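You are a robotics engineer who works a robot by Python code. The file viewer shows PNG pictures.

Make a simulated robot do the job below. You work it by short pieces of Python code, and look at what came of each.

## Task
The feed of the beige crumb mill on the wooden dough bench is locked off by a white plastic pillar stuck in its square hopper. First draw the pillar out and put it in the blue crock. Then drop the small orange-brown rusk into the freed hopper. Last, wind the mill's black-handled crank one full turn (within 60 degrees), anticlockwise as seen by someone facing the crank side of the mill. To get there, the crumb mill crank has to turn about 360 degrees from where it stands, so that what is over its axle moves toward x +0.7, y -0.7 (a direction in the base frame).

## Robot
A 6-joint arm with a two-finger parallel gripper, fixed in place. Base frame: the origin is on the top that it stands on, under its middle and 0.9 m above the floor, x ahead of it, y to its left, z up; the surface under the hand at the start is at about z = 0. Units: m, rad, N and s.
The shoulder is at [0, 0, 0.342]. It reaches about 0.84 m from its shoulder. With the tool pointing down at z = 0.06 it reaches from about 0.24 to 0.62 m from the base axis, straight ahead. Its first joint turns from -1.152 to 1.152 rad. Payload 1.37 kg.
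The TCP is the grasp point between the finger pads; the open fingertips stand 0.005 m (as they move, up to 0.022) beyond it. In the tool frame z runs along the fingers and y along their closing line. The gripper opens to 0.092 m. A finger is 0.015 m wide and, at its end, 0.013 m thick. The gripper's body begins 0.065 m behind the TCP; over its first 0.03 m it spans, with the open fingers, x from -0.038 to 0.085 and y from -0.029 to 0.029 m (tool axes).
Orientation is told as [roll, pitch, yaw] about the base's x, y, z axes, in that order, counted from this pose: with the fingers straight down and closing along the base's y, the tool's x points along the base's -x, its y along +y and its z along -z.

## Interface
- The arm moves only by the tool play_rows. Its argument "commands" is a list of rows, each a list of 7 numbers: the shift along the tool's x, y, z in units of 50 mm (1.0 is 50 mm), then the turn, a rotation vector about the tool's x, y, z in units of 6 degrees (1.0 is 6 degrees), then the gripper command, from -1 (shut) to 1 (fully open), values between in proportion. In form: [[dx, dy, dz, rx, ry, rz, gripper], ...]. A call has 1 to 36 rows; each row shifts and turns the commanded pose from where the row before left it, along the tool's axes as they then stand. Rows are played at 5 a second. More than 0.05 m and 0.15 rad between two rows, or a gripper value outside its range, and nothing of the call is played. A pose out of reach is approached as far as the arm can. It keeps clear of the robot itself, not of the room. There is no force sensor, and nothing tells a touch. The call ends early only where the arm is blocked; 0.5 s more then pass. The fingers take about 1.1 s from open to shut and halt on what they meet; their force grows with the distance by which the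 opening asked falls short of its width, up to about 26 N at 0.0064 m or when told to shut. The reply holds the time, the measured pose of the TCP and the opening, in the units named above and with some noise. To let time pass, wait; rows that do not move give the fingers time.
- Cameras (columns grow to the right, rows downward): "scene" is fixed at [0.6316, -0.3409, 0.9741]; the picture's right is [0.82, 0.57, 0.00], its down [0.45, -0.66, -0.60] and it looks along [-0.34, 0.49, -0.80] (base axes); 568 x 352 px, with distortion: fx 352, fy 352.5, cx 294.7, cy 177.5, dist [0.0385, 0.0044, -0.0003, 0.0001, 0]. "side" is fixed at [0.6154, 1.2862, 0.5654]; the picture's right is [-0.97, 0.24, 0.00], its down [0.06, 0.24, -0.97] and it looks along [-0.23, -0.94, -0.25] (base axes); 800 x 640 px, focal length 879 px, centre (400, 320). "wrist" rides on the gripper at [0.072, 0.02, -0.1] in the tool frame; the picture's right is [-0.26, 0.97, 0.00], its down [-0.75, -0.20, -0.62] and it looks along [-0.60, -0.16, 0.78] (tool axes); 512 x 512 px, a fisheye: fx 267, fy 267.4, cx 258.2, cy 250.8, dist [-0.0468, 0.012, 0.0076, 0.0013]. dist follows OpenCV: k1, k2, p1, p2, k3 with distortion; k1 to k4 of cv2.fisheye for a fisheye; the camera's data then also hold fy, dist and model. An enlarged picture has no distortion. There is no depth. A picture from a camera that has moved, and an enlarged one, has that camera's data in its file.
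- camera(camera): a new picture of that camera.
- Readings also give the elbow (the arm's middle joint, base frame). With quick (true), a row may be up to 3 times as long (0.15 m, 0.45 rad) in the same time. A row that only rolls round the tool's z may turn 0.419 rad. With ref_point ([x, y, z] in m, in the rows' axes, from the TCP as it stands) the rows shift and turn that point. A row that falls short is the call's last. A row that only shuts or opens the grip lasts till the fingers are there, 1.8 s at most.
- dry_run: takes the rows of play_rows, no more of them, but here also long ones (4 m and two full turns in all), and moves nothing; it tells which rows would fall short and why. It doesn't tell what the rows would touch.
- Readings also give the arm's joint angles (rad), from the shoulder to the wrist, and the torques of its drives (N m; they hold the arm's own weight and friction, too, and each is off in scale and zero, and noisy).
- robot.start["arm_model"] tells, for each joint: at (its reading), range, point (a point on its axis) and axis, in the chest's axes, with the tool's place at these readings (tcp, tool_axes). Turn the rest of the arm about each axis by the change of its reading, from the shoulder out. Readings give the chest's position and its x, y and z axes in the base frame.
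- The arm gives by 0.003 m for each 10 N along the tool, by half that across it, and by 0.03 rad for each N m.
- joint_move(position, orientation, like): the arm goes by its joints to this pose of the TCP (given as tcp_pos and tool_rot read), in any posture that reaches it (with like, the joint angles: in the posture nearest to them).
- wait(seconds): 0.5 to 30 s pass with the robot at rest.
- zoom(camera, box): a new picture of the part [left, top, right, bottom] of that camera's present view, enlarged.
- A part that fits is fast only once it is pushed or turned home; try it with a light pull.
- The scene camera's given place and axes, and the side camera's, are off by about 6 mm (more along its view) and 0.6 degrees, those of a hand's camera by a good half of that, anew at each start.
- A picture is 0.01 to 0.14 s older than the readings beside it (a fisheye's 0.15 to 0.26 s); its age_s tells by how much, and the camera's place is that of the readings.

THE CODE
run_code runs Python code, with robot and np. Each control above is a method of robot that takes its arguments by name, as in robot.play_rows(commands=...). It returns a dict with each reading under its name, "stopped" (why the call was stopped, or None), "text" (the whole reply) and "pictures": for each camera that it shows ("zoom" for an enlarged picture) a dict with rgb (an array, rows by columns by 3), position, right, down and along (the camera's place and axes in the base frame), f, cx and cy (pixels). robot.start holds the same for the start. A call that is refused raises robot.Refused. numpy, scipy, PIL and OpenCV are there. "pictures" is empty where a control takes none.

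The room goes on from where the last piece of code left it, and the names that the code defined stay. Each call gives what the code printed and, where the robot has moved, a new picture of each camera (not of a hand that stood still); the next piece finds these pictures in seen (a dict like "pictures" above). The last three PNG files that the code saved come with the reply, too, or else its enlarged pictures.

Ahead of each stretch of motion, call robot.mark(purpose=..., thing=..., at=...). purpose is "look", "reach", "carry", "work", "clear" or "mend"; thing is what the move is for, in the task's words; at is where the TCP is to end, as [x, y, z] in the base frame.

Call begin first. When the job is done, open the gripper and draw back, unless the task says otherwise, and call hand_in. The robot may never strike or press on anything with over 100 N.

Request:
begin()

```text
The code runs in /workdir/runs/start0.
time_s: 0.0
tcp_pos: [0.2933, -0.2222, 0.5261]
tool_rot: [0.001, -0.002, -0.001]
grip_width: 0.0921
joint angles: [0.651, 0.155, 0.0, 1.421, 0.0, 1.566, -0.649]
joint torques: [0.06, -6.29, -0.14, -3.89, -0.02, 0.07, -0.05]
elbow: [0.0689, -0.052, 0.6915]
chest position: [0.0006, -0.0, 0.3428]
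chest axes: [[1.0, -0.0002, 0.0], [0.0002, 1.0, 0.0], [0.0, 0.0, 1.0]]
at 0 s; pictures: scene, wrist, side
```

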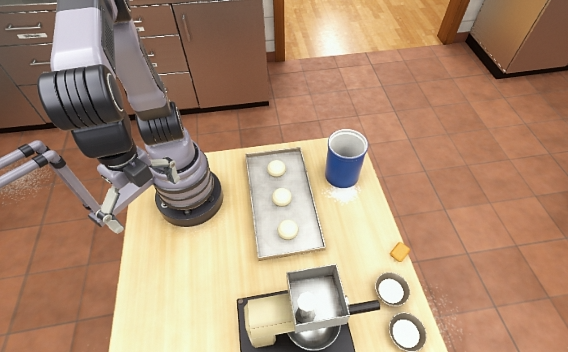

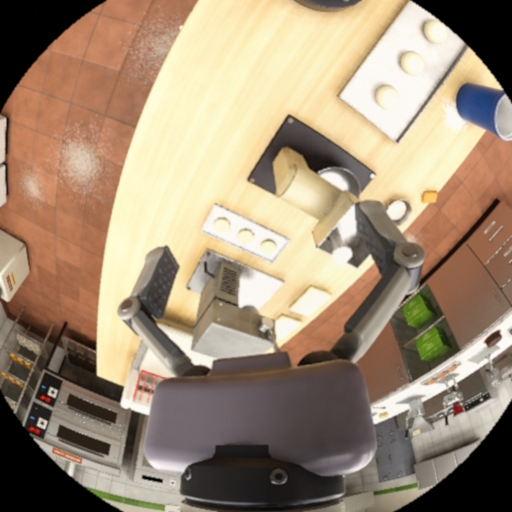

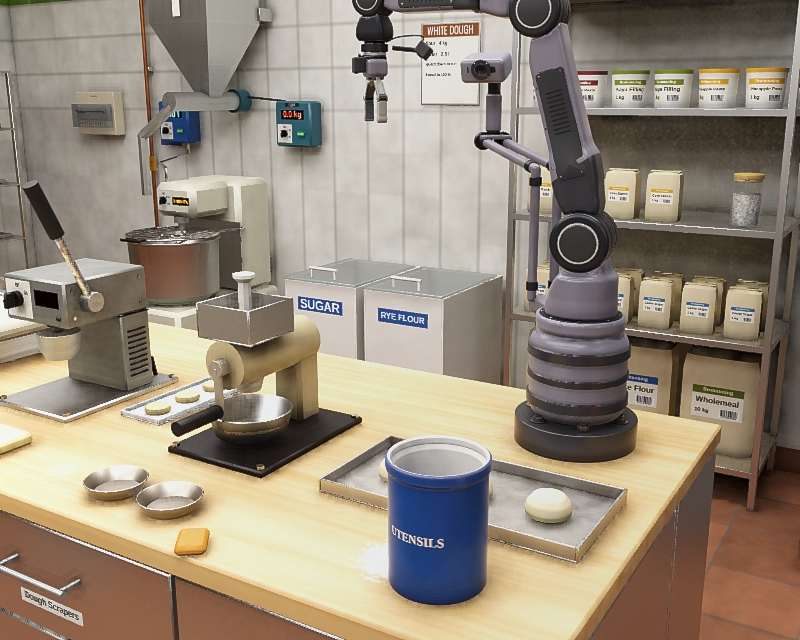

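```python
import json
print(robot.start.keys())
print(robot.start['arm_model'])
for k,v in robot.start['pictures'].items():
    print(k,{a:b for a,b in v.items() if a!='rgb'})
z1=robot.zoom(camera='side',box=[160,250,380,490])
z2=robot.zoom(camera='scene',box=[225,245,395,352])
z3=robot.zoom(camera='wrist',box=[240,110,400,270])
for z in (z1,z2,z3): print({a:b for a,b in z['pictures']['zoom'].items() if a!='rgb'}, z['pictures']['zoom']['rgb'].shape)
```

```text
dict_keys(['stopped', 'text', 'time_s', 'tcp_pos', 'tool_rot', 'grip_width', 'joint angles', 'joint torques', 'elbow', 'chest position', 'chest axes', 'pictures', 'arm_model'])
{'at': [0.65048, 0.15464, 0.0, 1.4207, 0.00035, 1.56521, -0.64926], 'range': [[-1.11701, 1.11701], [-1.46608, 2.05949], [0.0, 0.0], [0.03491, 2.56563], [-2.86234, 2.86234], [-2.00713, 2.00713], [-3.00197, 3.00197]], 'point': [[0.0, 0.0, -0.122], [0.0, 0.0, 0.0], [0.0132, -0.01, 0.1063], [0.0679, -0.0517, 0.3494], [0.1397, -0.1063, 0.3795], [0.2921, -0.2222, 0.3787], [0.2922, -0.2223, 0.3107]], 'axis': [[0.0, 0.0, -1.0], [0.6055, 0.7958, 0.0], [0.0, 0.0, 0.0], [0.6055, 0.7958, 0.0], [0.7958, -0.6055, -0.0045], [0.6055, 0.7958, 0.0003], [0.0011, -0.0004, -1.0]], 'slides': [False, False, False, False, False, False, False], 'tcp': [0.2923, -0.2223, 0.1847], 'tool_axes': [[-1.0, 0.0012, -0.0011], [0.0012, 1.0, -0.0004], [0.0011, -0.0004, -1.0]]}
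scene {'position': array([ 0.6316, -0.3409,  0.9741]), 'right': array([0.8234, 0.5675, 0.    ]), 'down': array([ 0.4535, -0.6581, -0.601 ]), 'along': array([-0.3411,  0.4949, -0.7992]), 'f': 352.0, 'cx': 294.7, 'cy': 177.5, 'fy': 352.5, 'dist': array([ 0.0385,  0.0044, -0.0003,  0.0001,  0.    ]), 'model': 'radial', 'age_s': 0.033}
wrist {'position': array([ 0.2208, -0.2026,  0.6261]), 'right': array([ 0.2639,  0.9645, -0.001 ]), 'down': array([ 0.7529, -0.2054,  0.6252]), 'along': array([ 0.6029, -0.1658, -0.7804]), 'f': 267.0, 'cx': 258.2, 'cy': 250.8, 'fy': 267.4, 'dist': array([-0.0468,  0.012 ,  0.0076,  0.0013]), 'model': 'fisheye', 'age_s': 0.191}
side {'position': array([0.6154, 1.2862, 0.5654]), 'right': array([-0.9704,  0.2414,  0.    ]), 'down': array([ 0.0597,  0.2399, -0.969 ]), 'along': array([-0.2339, -0.9403, -0.2472]), 'f': 879.2, 'cx': 400.0, 'cy': 320.0, 'age_s': 0.029}
{'position': array([0.6154, 1.2862, 0.5654]), 'right': array([-0.9704,  0.2414,  0.    ]), 'down': array([ 0.0597,  0.2399, -0.969 ]), 'along': array([-0.2339, -0.9403, -0.2472]), 'f': 2344.5, 'cx': 746.7, 'cy': 186.7, 'age_s': 0.029} (640, 800, 3)
{'position': array([ 0.6316, -0.3409,  0.9741]), 'right': array([0.8234, 0.5675, 0.    ]), 'down': array([ 0.4535, -0.6581, -0.601 ]), 'along': array([-0.3411,  0.4949, -0.7992]), 'f': 1170.5, 'cx': 233.5, 'cy': -223.4, 'age_s': 0.033} (351, 568, 3)
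{'position': array([ 0.2208, -0.2026,  0.6261]), 'right': array([ 0.2639,  0.9645, -0.001 ]), 'down': array([ 0.7529, -0.2054,  0.6252]), 'along': array([ 0.6029, -0.1658, -0.7804]), 'f': 675.8, 'cx': 51.6, 'cy': 456.6, 'age_s': 0.191} (512, 512, 3)
at 0 s; pictures: 002_zoom.png, 003_zoom.png, 004_zoom.png
```

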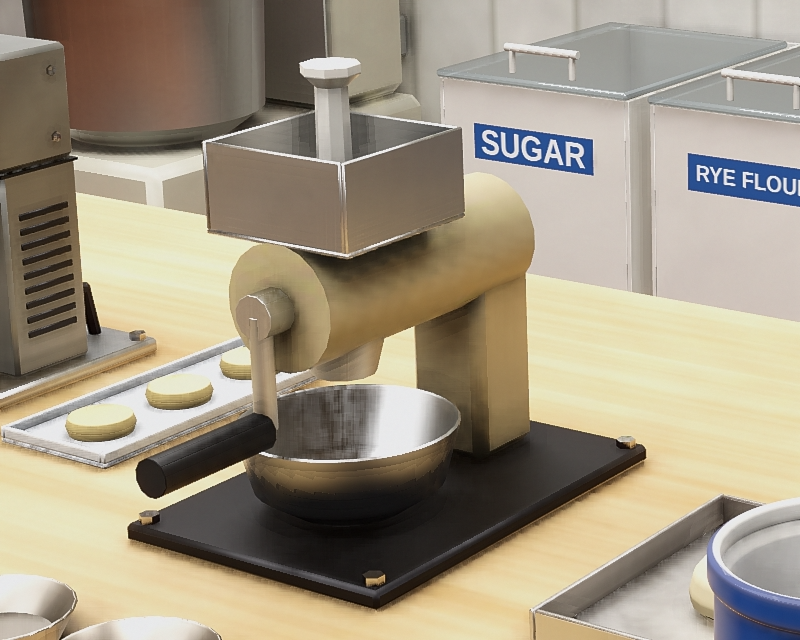

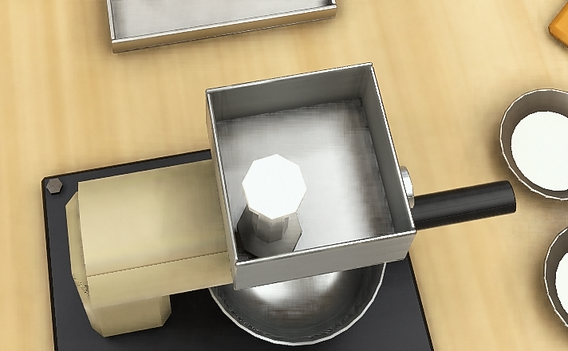

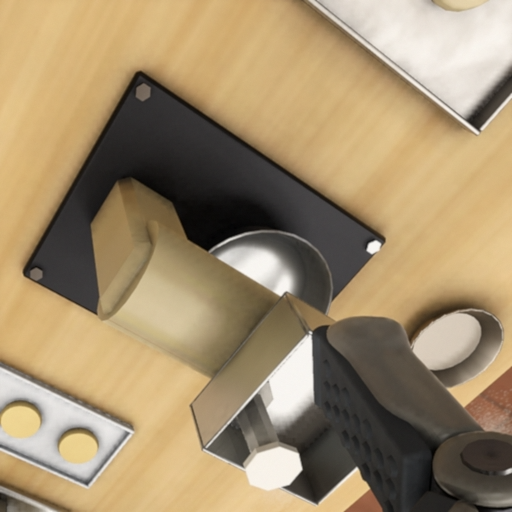

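```python
import cv2
from PIL import Image
from scipy.spatial.transform import Rotation as Rot
from scipy.optimize import least_squares
Z={}
Z['side1']=z1['pictures']['zoom'];Z['scene1']=z2['pictures']['zoom'];Z['wrist1']=z3['pictures']['zoom']
def zoom(name,cam,box,scale=None):
    p=robot.zoom(camera=cam,box=box)['pictures']['zoom']; Z[name]=p
    im=Image.fromarray(p['rgb'])
    if scale: im=im.resize((int(im.width*scale),int(im.height*scale)),Image.LANCZOS)
    im.save(name+'.png'); print(name,p['f'],p['cx'],p['cy'],p['rgb'].shape)
    return p
def ray(p,u,v):
    x=(u-p['cx'])/p['f']; y=(v-p['cy'])/p.get('fy',p['f'])
    if p.get('model')=='fisheye':
        td=np.hypot(x,y); k=p['dist']; th=td
        for _ in range(30):
            th=th-(th*(1+k[0]*th**2+k[1]*th**4+k[2]*th**6+k[3]*th**8)-td)/(1+3*k[0]*th**2+5*k[1]*th**4+7*k[2]*th**6+9*k[3]*th**8)
        d=np.array([np.sin(th)*x/td,np.sin(th)*y/td,np.cos(th)])
    elif p.get('model')=='radial':
        q=cv2.undistortPoints(np.array([[[x,y]]],float),np.eye(3),np.array(p['dist']))[0,0]; d=np.array([q[0],q[1],1])
    else: d=np.array([x,y,1.])
    d=d[0]*p['right']+d[1]*p['down']+d[2]*p['along']
    return np.array(p['position']),d/np.linalg.norm(d)
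def proj(p,X):
    X=np.array(X,float)-p['position']; c=np.array([X@p['right'],X@p['down'],X@p['along']])
    if p.get('model')=='fisheye':
        r=np.hypot(c[0],c[1]); th=np.arctan2(r,c[2]);k=p['dist']
        td=th*(1+k[0]*th**2+k[1]*th**4+k[2]*th**6+k[3]*th**8); x,y=td*c[0]/r,td*c[1]/r
    else:
        x,y=c[0]/c[2],c[1]/c[2]
        if p.get('model')=='radial':
            k=p['dist'];r2=x*x+y*y;g=1+k[0]*r2+k[1]*r2**2+k[4]*r2**3
            x,y=x*g+2*k[2]*x*y+k[3]*(r2+2*x*x),y*g+k[2]*(r2+2*y*y)+2*k[3]*x*y
    return np.array([p['cx']+p['f']*x,p['cy']+p.get('fy',p['f'])*y])
def tri(*obs):
    A=np.zeros((3,3));b=np.zeros(3);rs=[]
    for p,u,v in obs:
        o,d=ray(p,u,v);M=np.eye(3)-np.outer(d,d);A+=M;b+=M@o;rs.append((o,M))
    X=np.linalg.solve(A,b)
    return X,[round(float(np.linalg.norm(M@(X-o))),4) for o,M in rs]
def onz(p,u,v,z=0):
    o,d=ray(p,u,v);return o+d*(z-o[2])/d[2]
np.set_printoptions(precision=4,suppress=True)
zoom('side2','side',[180,255,315,363])
zoom('side3','side',[160,345,295,453])
zoom('scene2','scene',[275,260,385,330],2)
```

```text
side2 5210.0 1303.7 385.2 (640, 800, 3)
side3 5210.0 1422.2 -148.1 (640, 800, 3)
scene2 1784.4 105.9 -415.7 (351, 568, 3)
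at 0 s; pictures: side2.png, side3.png, scene2.png
```

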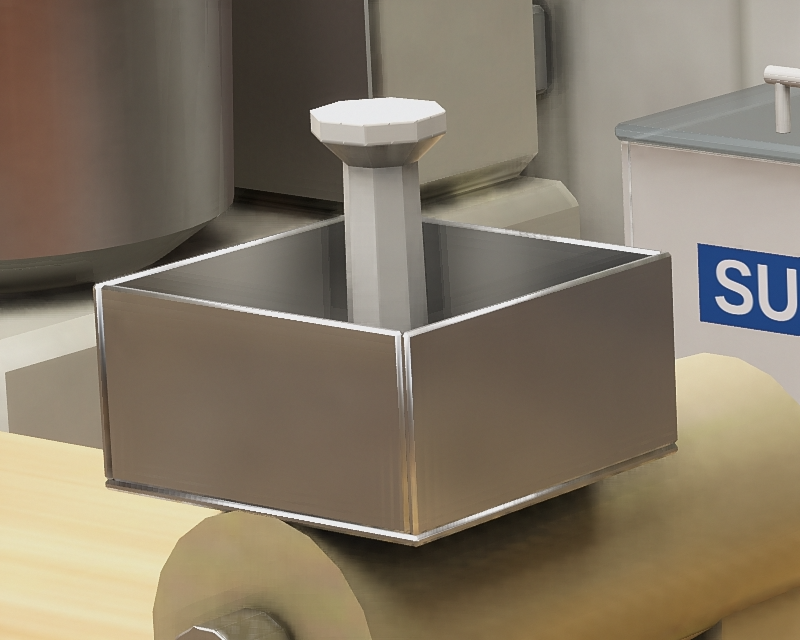

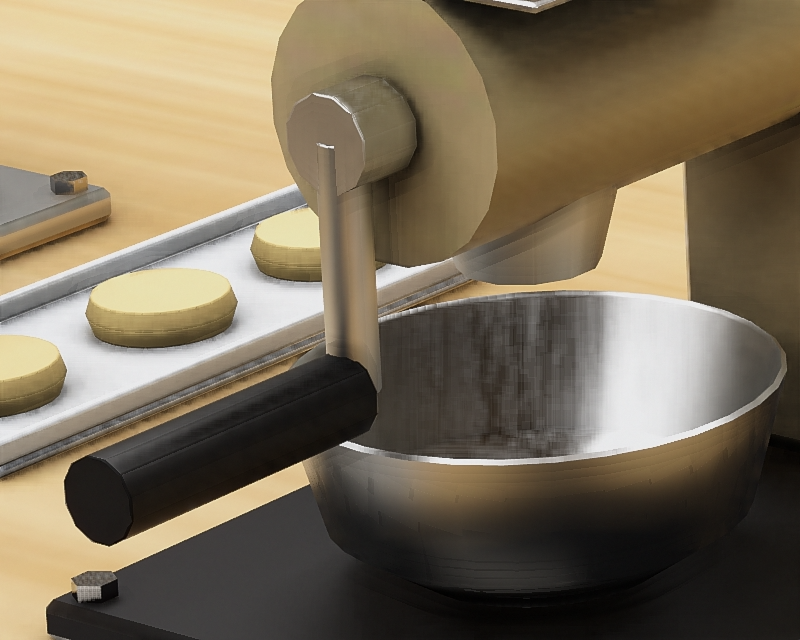

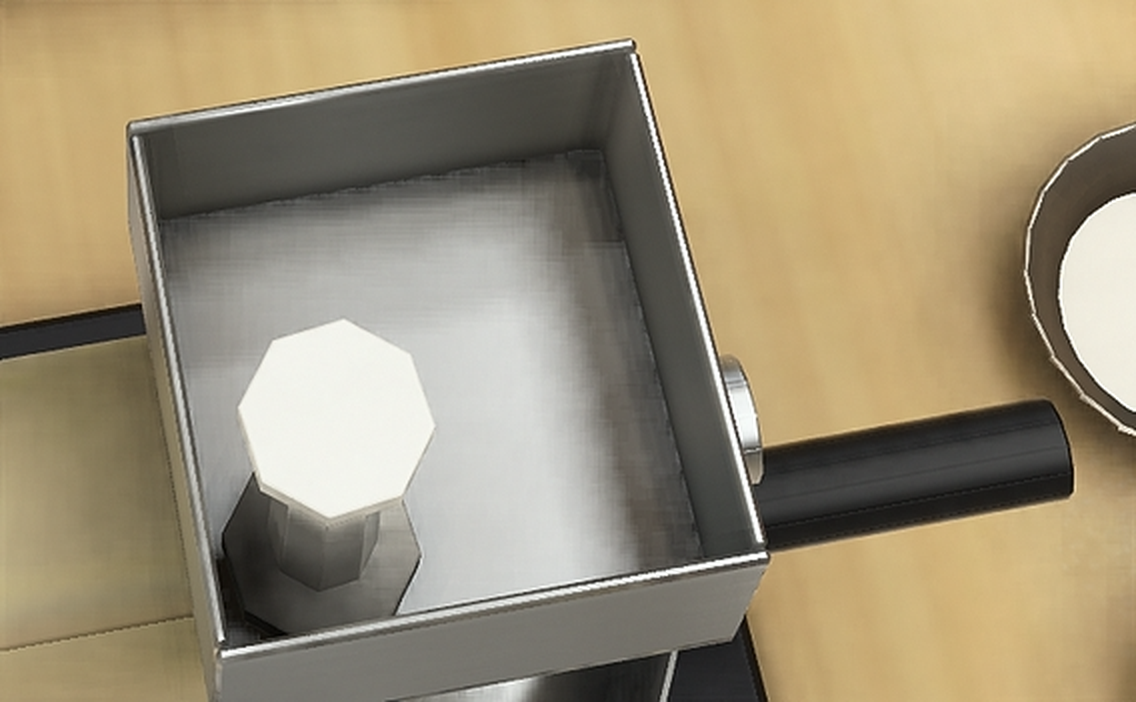

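```python
zoom('side4','side',[125,488,260,596])
zoom('scene3','scene',[355,222,450,281],2)
zoom('scene4','scene',[280,120,420,207],2)
```

```text
side4 5210.0 1629.6 -995.6 (640, 800, 3)
scene3 2100.2 -354.8 -263.0 (351, 568, 3)
scene4 1422.9 61.6 231.8 (351, 568, 3)
at 0 s; pictures: side4.png, scene3.png, scene4.png
```

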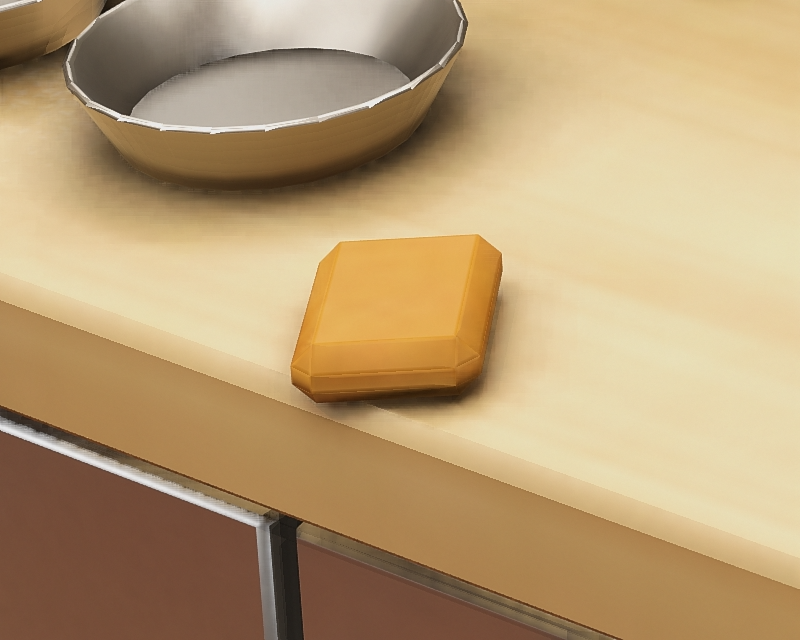

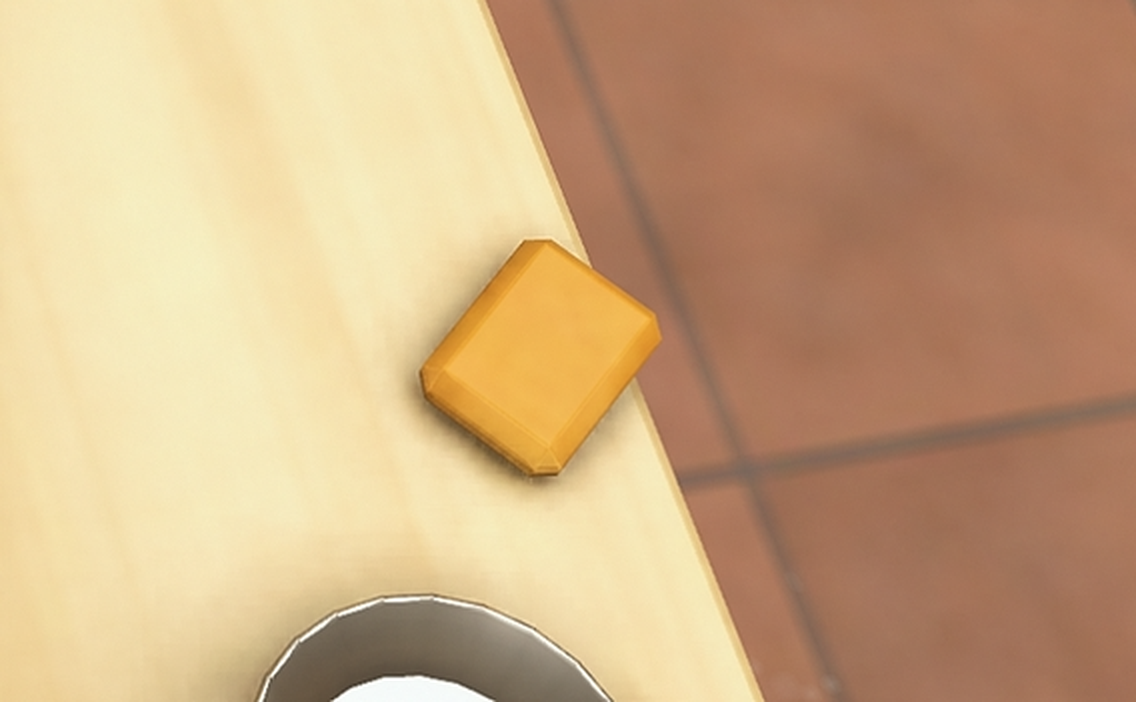

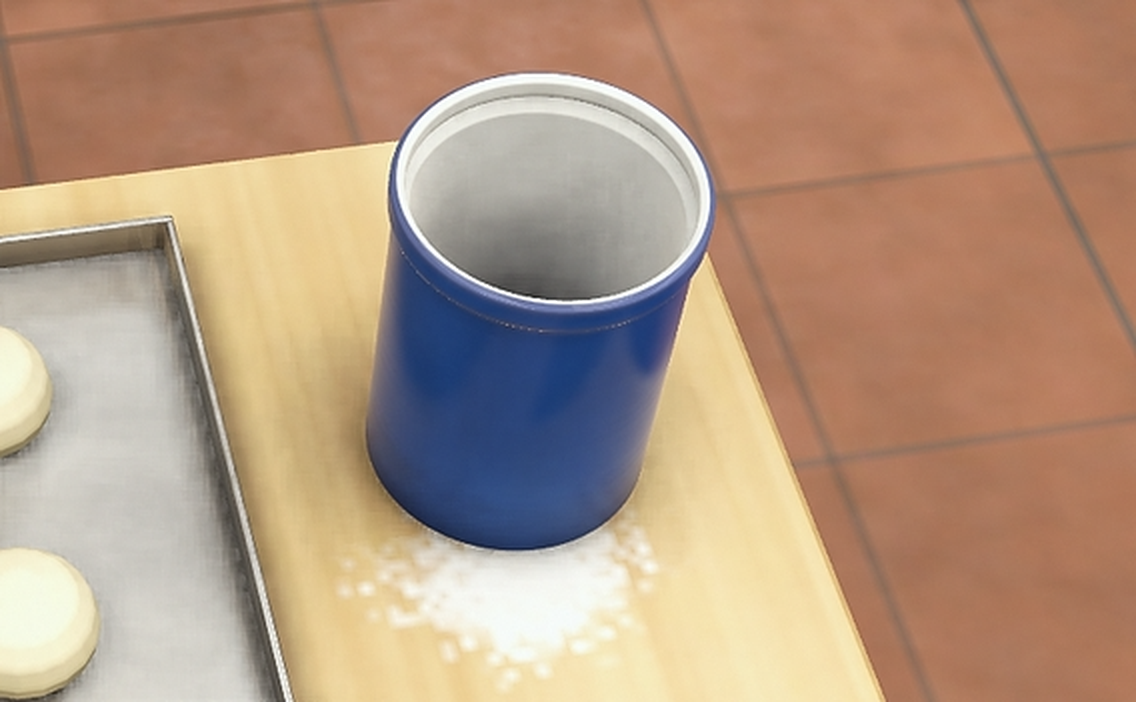

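```python
S=lambda n,u,v,s=2:(Z[n],(u+0.5)/s-0.5,(v+0.5)/s-0.5)
D=lambda n,u,v:(Z[n],u,v)
W=lambda u,v:(Z['wrist1'],u,v)
obs={
'hopTR':[S('scene2',634,42),D('side2',405,335)],
'hopBR':[S('scene2',768,553),D('side2',97,285),W(317,504)],
'hopTL':[S('scene2',130,124),D('side2',670,254),W(311,332)],
'hopBL':[S('scene2',220,655),W(203,449)],
'pillar':[S('scene2',337,417),D('side2',378,111),W(273,467)],
'handle_end':[S('scene2',1063,449),D('side3',98,500)],
'hub':[S('scene2',750,420),D('side3',325,144)],
'rusk_a':[S('scene3',548,248),D('side4',459,336)],
'rusk_b':[S('scene3',645,314),D('side4',314,343)],
'rusk_c':[S('scene3',548,438),D('side4',341,241)],
'rusk_d':[S('scene3',444,368),D('side4',476,235)],
'bolt1':[D('scene1',54,185),D('side1',626,440),W(143,92)],
'bolt2':[D('side1',374,576),W(374,246)],
}
for k,o in obs.items(): print(k,*tri(*o))
print('crock top',tri(S('scene4',551,187),(robot.start['pictures']['side'],439,456)))
print('crock bot front',onz(*S('scene4',505,548)),onz(robot.start['pictures']['side'],438,603))
for u,v in [(548,248),(645,314),(548,438),(444,368)]: print(onz(*S('scene3',u,v),0.014))
```

```text
hopTR [ 0.5275 -0.0324  0.2465] [0.0019, 0.0019]
hopBR [ 0.6043 -0.1058  0.2492] [0.0047, 0.0035, 0.0053]
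hopTL [ 0.4517 -0.1054  0.2501] [0.0047, 0.0043, 0.0065]
hopBL [ 0.5288 -0.1829  0.253 ] [0.0053, 0.0053]
pillar [ 0.5257 -0.142   0.2855] [0.0046, 0.0033, 0.0052]
handle_end [0.6446 0.006  0.081 ] [0.0027, 0.0027]
hub [ 0.5819 -0.0559  0.1513] [0.0024, 0.0024]
rusk_a [0.6172 0.236  0.0085] [0.0025, 0.0025]
rusk_b [0.6462 0.2326 0.009 ] [0.0011, 0.0011]
rusk_c [0.6401 0.1879 0.0097] [0.0011, 0.0011]
rusk_d [0.6109 0.1908 0.0089] [0.0013, 0.0013]
bolt1 [ 0.3409 -0.166   0.016 ] [0.0064, 0.0039, 0.0079]
bolt2 [0.525  0.0213 0.0174] [0.0038, 0.0038]
crock top (array([0.3418, 0.37  , 0.1573]), [0.0013, 0.0013])
crock bot front [0.3724 0.3168 0.    ] [0.3559 0.424  0.    ]
[0.6198 0.2327 0.014 ]
[0.6472 0.2297 0.014 ]
[0.6412 0.1855 0.014 ]
[0.6123 0.188  0.014 ]
at 0 s; pictures: none, as the robot has not moved
```

```python
zoom('side5','side',[290,0,460,136])
zoom('scene5','scene',[50,120,230,240],2)
zoom('side6','side',[330,425,560,610])
```

```text
side5 4137.4 517.6 1505.9 (640, 800, 3)
scene5 1033.1 731.2 168.1 (351, 568, 3)
side6 3041.5 244.3 -363.2 (640, 800, 3)
at 0 s; pictures: side5.png, scene5.png, side6.png
```

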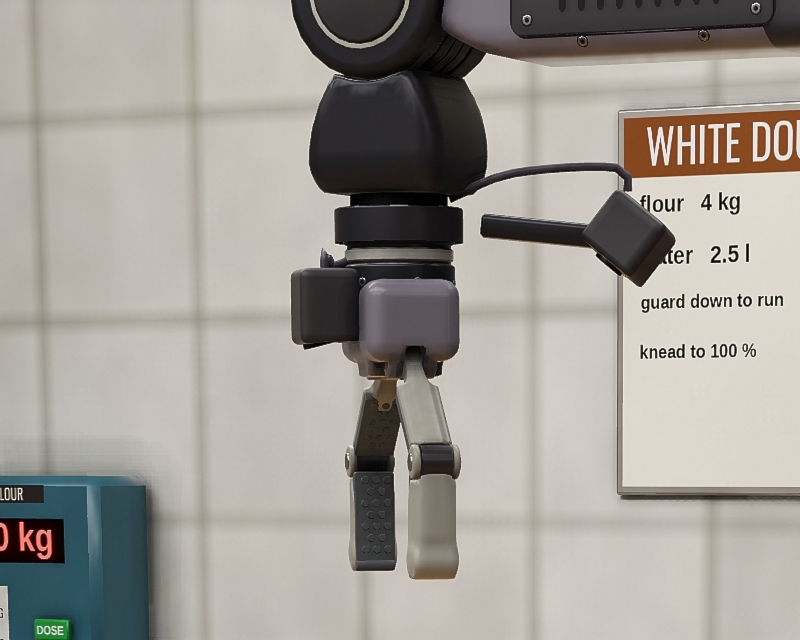

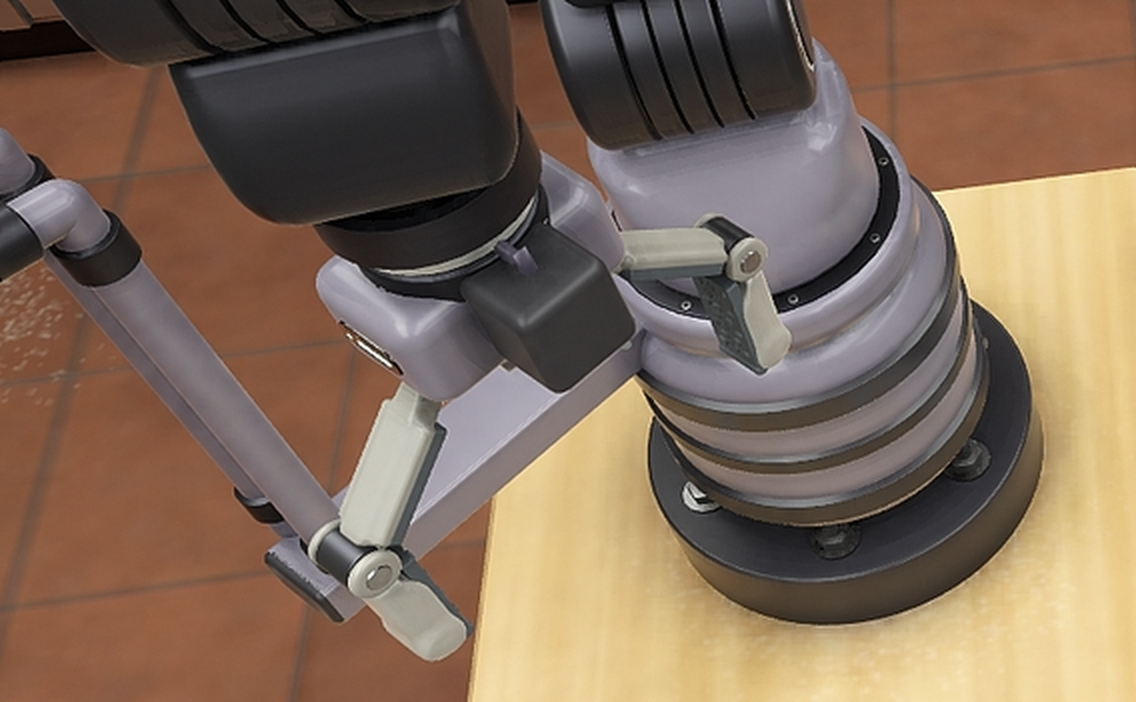

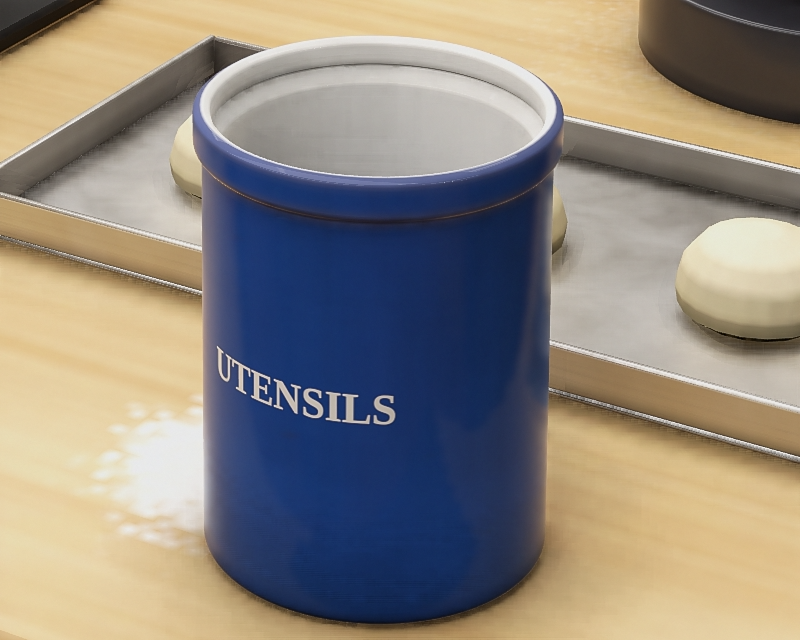

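```python
from scipy.spatial.transform import Slerp
from scipy.interpolate import CubicSpline, PchipInterpolator
R0=np.diag([-1.,1,-1])
def RPY(r,p,y): return Rot.from_euler('xyz',[r,p,y]).as_matrix()@R0
def rpy(R): return Rot.from_matrix(R@R0.T).as_euler('xyz')
def ORI(yaw,tilt=0,az=0):
    # yaw (deg), then the fingers lean by tilt toward azimuth az
    a=np.radians(az); ax=np.array([np.sin(a),-np.cos(a),0])
    return Rot.from_rotvec(ax*np.radians(tilt)).as_matrix()@RPY(0,0,np.radians(yaw))
G=lambda w: float(np.clip(2*w/0.092-1,-1,1))
cur={'p':np.array([0.2928,-0.2222,0.5265]),'R':RPY(0,0,0),'g':1.0}
def rows_of(poses):
    p,R=cur['p'],cur['R'];rows=[]
    for q,Q,g in poses:
        d=R.T@(q-p)/0.05; w=Rot.from_matrix(R.T@Q).as_rotvec()/np.radians(6)
        rows.append([*map(float,d),*map(float,w),float(g)]);p,R=q,Q
    return rows
def path(wps,v=0.04,w=0.12,ramp=2.0,ramp_end=None):
    # wps: (p,R,g) after the current pose; rounded path, eased at both ends
    P=[cur['p']]+[np.array(x[0],float) for x in wps];Rs=[cur['R']]+[x[1] for x in wps];gs=[cur['g']]+[x[2] for x in wps]
    c=[0]
    for i in range(1,len(P)):
        c.append(c[-1]+max(np.linalg.norm(P[i]-P[i-1])/v,Rot.from_matrix(Rs[i-1].T@Rs[i]).magnitude()/w,1e-3))
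    c=np.array(c);sp=PchipInterpolator(c,np.array(P));sl=Slerp(c,Rot.from_matrix(Rs))
    u=np.linspace(0,c[-1],1500);pp=sp(u);rr=sl(u)
    ds=np.maximum(np.linalg.norm(np.diff(pp,axis=0),axis=1)/v,(rr[:-1].inv()*rr[1:]).magnitude()/w)+1e-9
    s=np.r_[0,np.cumsum(ds)];L=s[-1];re=ramp if ramp_end is None else ramp_end
    n=max(2,int(np.ceil(L+(ramp+re)/2)));t=np.linspace(0,n,n*50+1)
    vel=np.minimum(1,np.minimum(t/ramp,(n-t)/re));ss=np.r_[0,np.cumsum((vel[1:]+vel[:-1])/2)];ss=ss/ss[-1]*L
    uu=np.clip(np.interp(ss[50::50],s,u),0,c[-1])
    return [(sp(x),sl(x).as_matrix(),np.interp(x,c,gs)) for x in uu]
log=[]
def play(poses):
    rows=rows_of(poses);r=robot.play_rows(commands=rows)
    cur.update(p=np.array(poses[-1][0]),R=poses[-1][1],g=poses[-1][2]);log.append(r)
    e=np.array(r['tcp_pos'])-cur['p'];er=Rot.from_matrix(RPY(*r['tool_rot'])@cur['R'].T).as_rotvec()
    print('rows',len(rows),'stopped',r['stopped'],'t',r['time_s'],'tcp',r['tcp_pos'],'err',e,'roterr',er,'w',r['grip_width'])
    print(' q',r['joint angles'],'tau',r['joint torques'])
    return r
def dry(poses):
    r=robot.dry_run(commands=rows_of(poses));print(r['text']);return r
vs=np.array([onz(*S('scene2',u,v),0.2855) for u,v in [(344,320),(412,352),(435,425),(402,495),(330,517),(262,485),(239,410),(271,341)]])
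c=vs.mean(0);print(c,np.linalg.norm(vs-c,axis=1),np.degrees(np.arctan2(*(vs-c)[:,1::-1].T))%45)
print('edge',onz(*S('scene3',485,0)),onz(*S('scene3',765,702)))
ps=path([([0.46,-0.155,0.41],ORI(6),G(0.075)),([0.523,-0.140,0.345],ORI(8),G(0.07))])
print(len(ps));dry(ps)
```

```text
[ 0.5267 -0.1468  0.2855] [0.0188 0.0194 0.0188 0.0188 0.0186 0.0192 0.0188 0.0192] [29.1486 29.7915 30.1152 29.0965 29.3996 30.903  30.3506 29.9596]
edge [0.5756 0.2984 0.    ] [0.7119 0.1605 0.    ]
10
every row is in reach
at 0 s; pictures: scene, wrist, side
```

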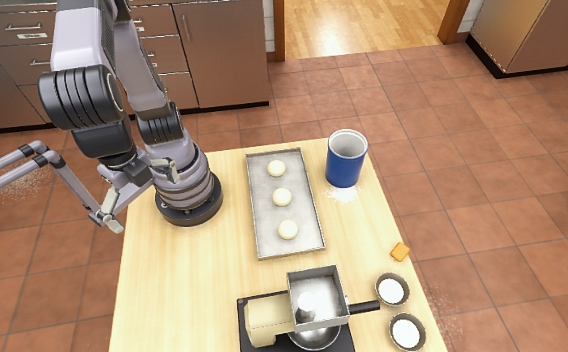

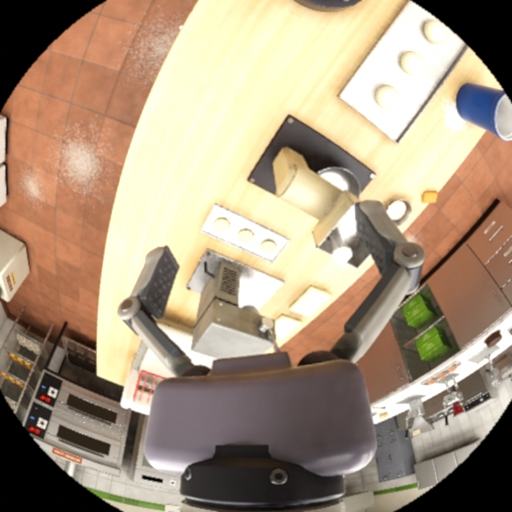

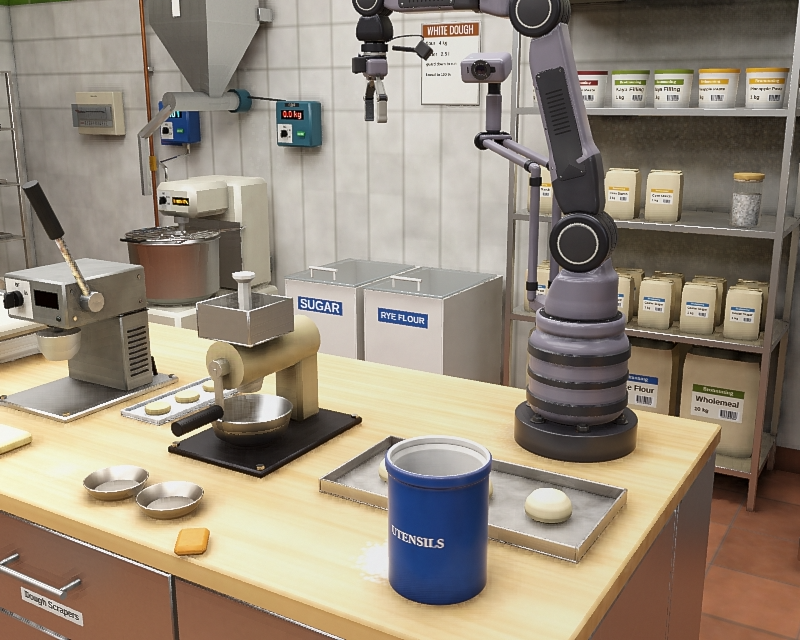

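```python
zoom('wrist2','wrist',[385,160,465,240],1.5)
zoom('wrist3','wrist',[325,0,512,170],1.5)
zoom('scene6','scene',[200,135,410,265],2)
```

```text
wrist2 916.5 -477.3 493.0 (512, 512, 3)
wrist3 272.6 -72.7 584.3 (512, 512, 3)
scene6 953.3 256.2 114.9 (351, 568, 3)
at 0 s; pictures: wrist2.png, wrist3.png, scene6.png
```

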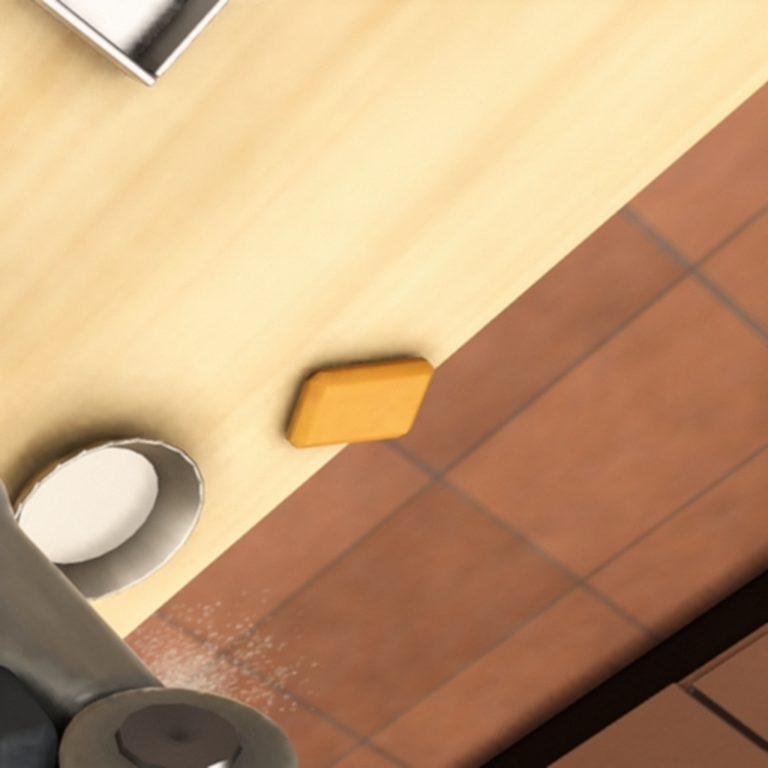

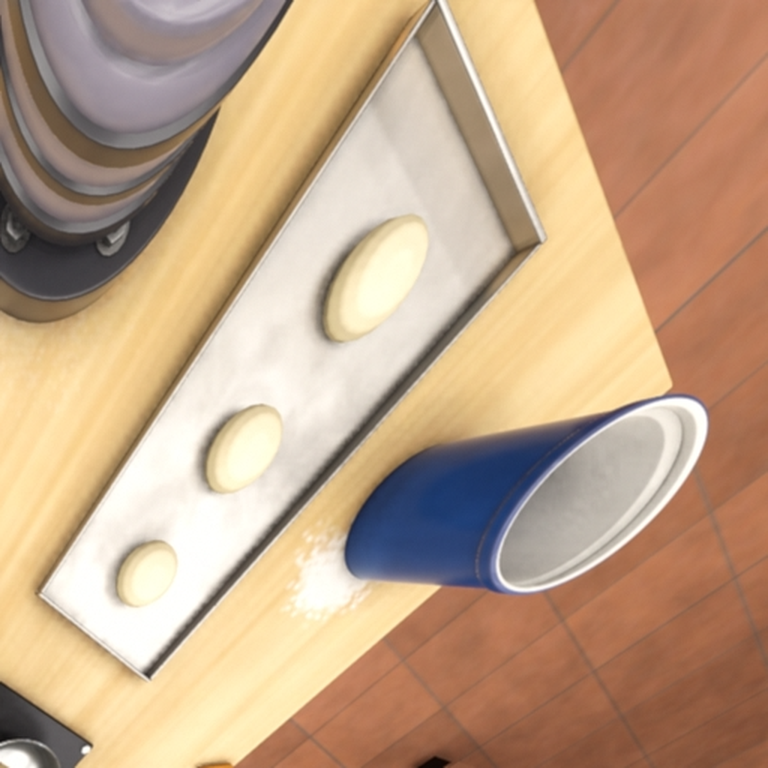

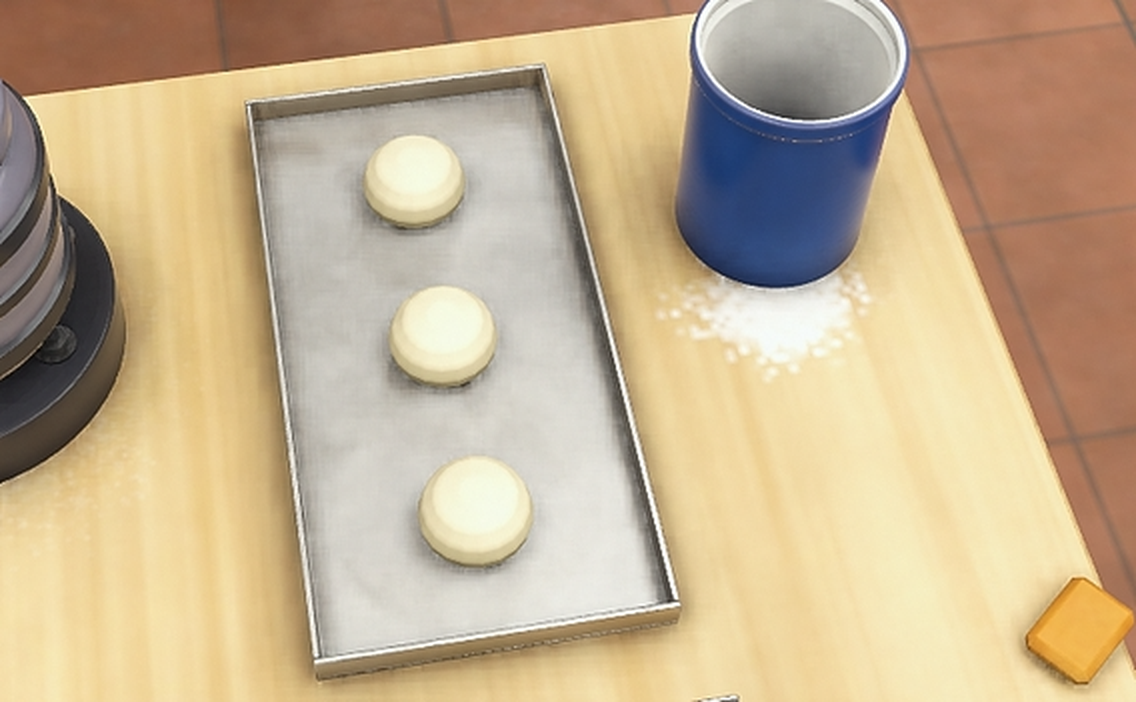

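```python
robot.mark(purpose='reach',thing='white plastic pillar',at=[0.525,-0.142,0.282])
ps=path([([0.47,-0.157,0.41],ORI(6),G(0.075)),([0.524,-0.141,0.335],ORI(7.5),G(0.07))])
r=play(ps)
print(r['text'])
zoom('wristA1','wrist',[130,120,390,380],1.6)
zoom('sideA1','side',[175,185,345,321])
zoom('sceneA1','scene',[225,235,405,352],2)
```

```text
rows 10 stopped None t 2.7 tcp [0.525, -0.1422, 0.334] err [ 0.001  -0.0012 -0.001 ] roterr [-0.0009 -0.0011  0.0021] w 0.0698
 q [0.264, 0.745, 0.0, 1.134, 0.0, 1.264, -0.396] tau [-0.02, -12.25, -0.41, -3.52, 0.02, 0.02, -0.05]
time_s: 2.7
tcp_pos: [0.525, -0.1422, 0.334]
tool_rot: [-0.001, -0.001, 0.133]
grip_width: 0.0698
joint angles: [0.264, 0.745, 0.0, 1.134, 0.0, 1.264, -0.396]
joint torques: [-0.02, -12.25, -0.41, -3.52, 0.02, 0.02, -0.05]
elbow: [0.2556, -0.0694, 0.5843]
joints allow a turn about the tool's z of: [3.316, -2.618]
chest position: [0.0006, -0.0, 0.3428]
chest axes: [[1.0, 0.0, 0.0], [0.0, 1.0, 0.0], [0.0, 0.0, 1.0]]
wristA1 427.5 251.5 257.7 (512, 512, 3)
sideA1 4137.4 1058.8 635.3 (640, 800, 3)
sceneA1 1069.1 222.9 -173.6 (351, 568, 3)
at 3 s; pictures: scene, wrist, side, wristA1.png, sideA1.png, sceneA1.png
```

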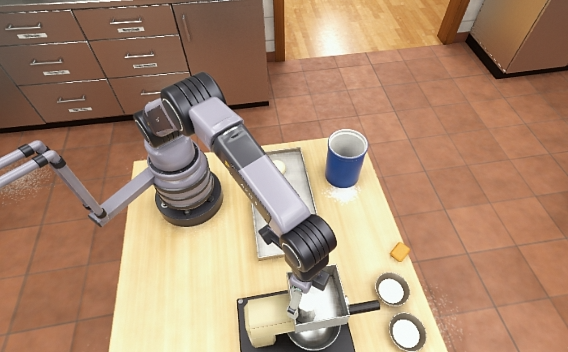

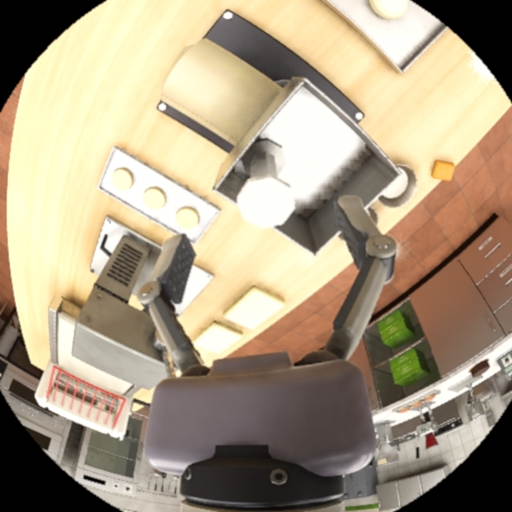

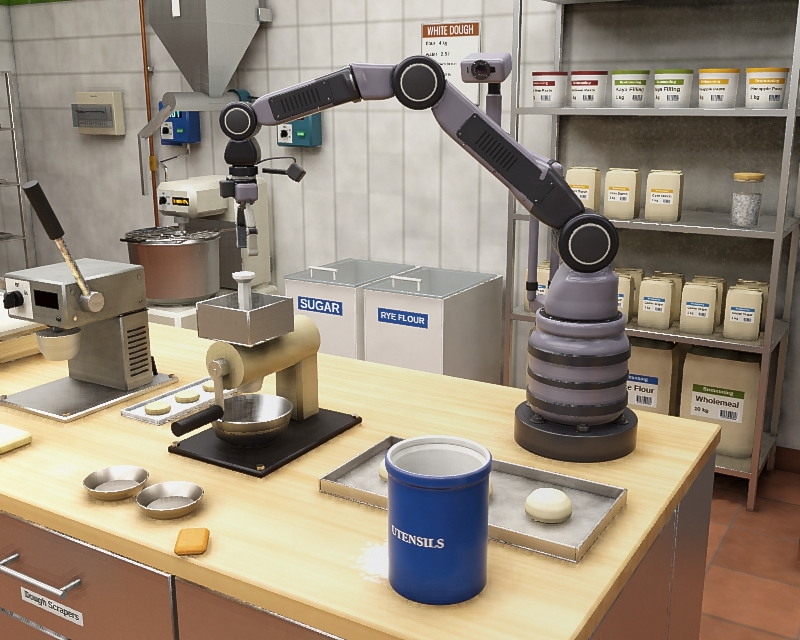

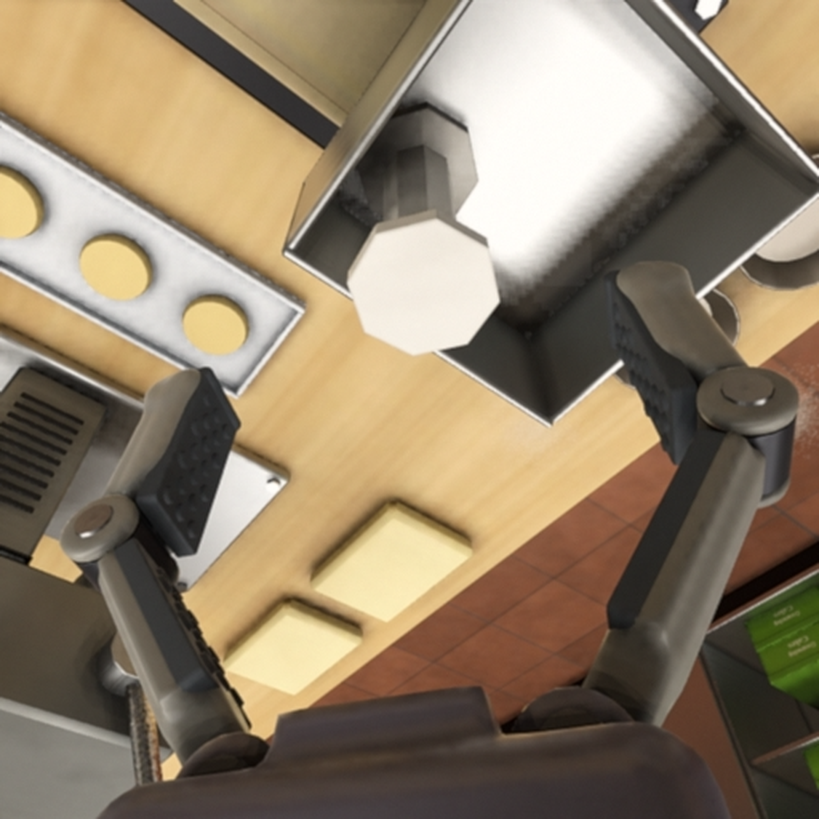

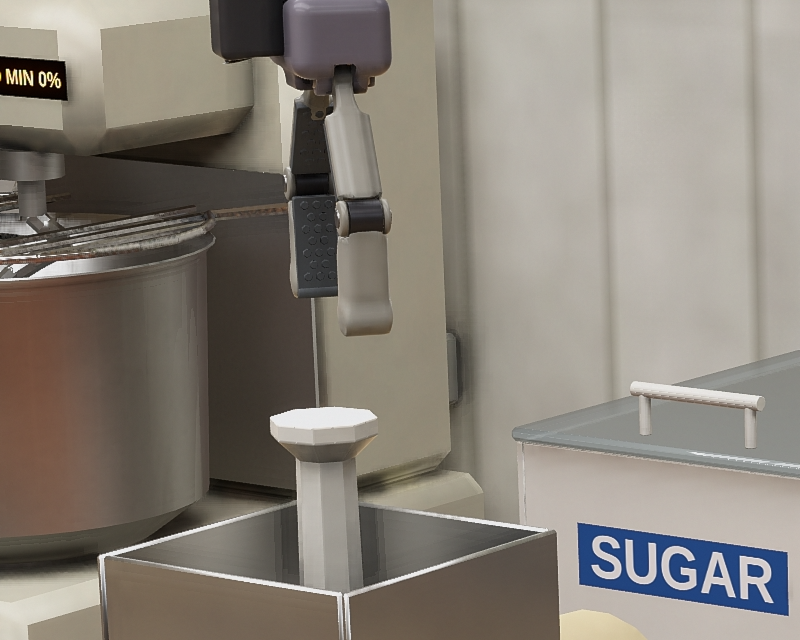

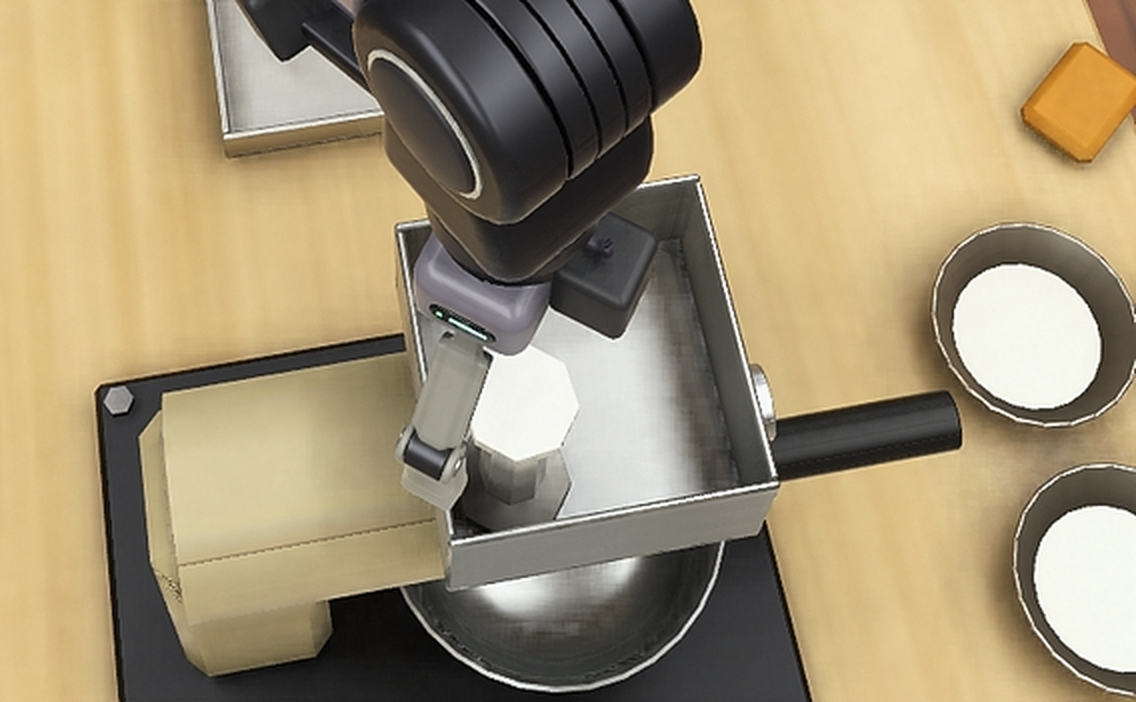

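```python
zoom('wristA2','wrist',[280,40,470,230],1.6)
zoom('wristA3','wrist',[145,0,335,190],1.6)
zoom('sideA2','side',[305,420,645,600])
```

```text
wristA2 247.8 -19.6 531.2 (512, 512, 3)
wristA3 372.0 304.7 598.3 (512, 512, 3)
sideA2 2068.7 223.5 -112.9 (640, 800, 3)
at 3 s; pictures: wristA2.png, wristA3.png, sideA2.png
```

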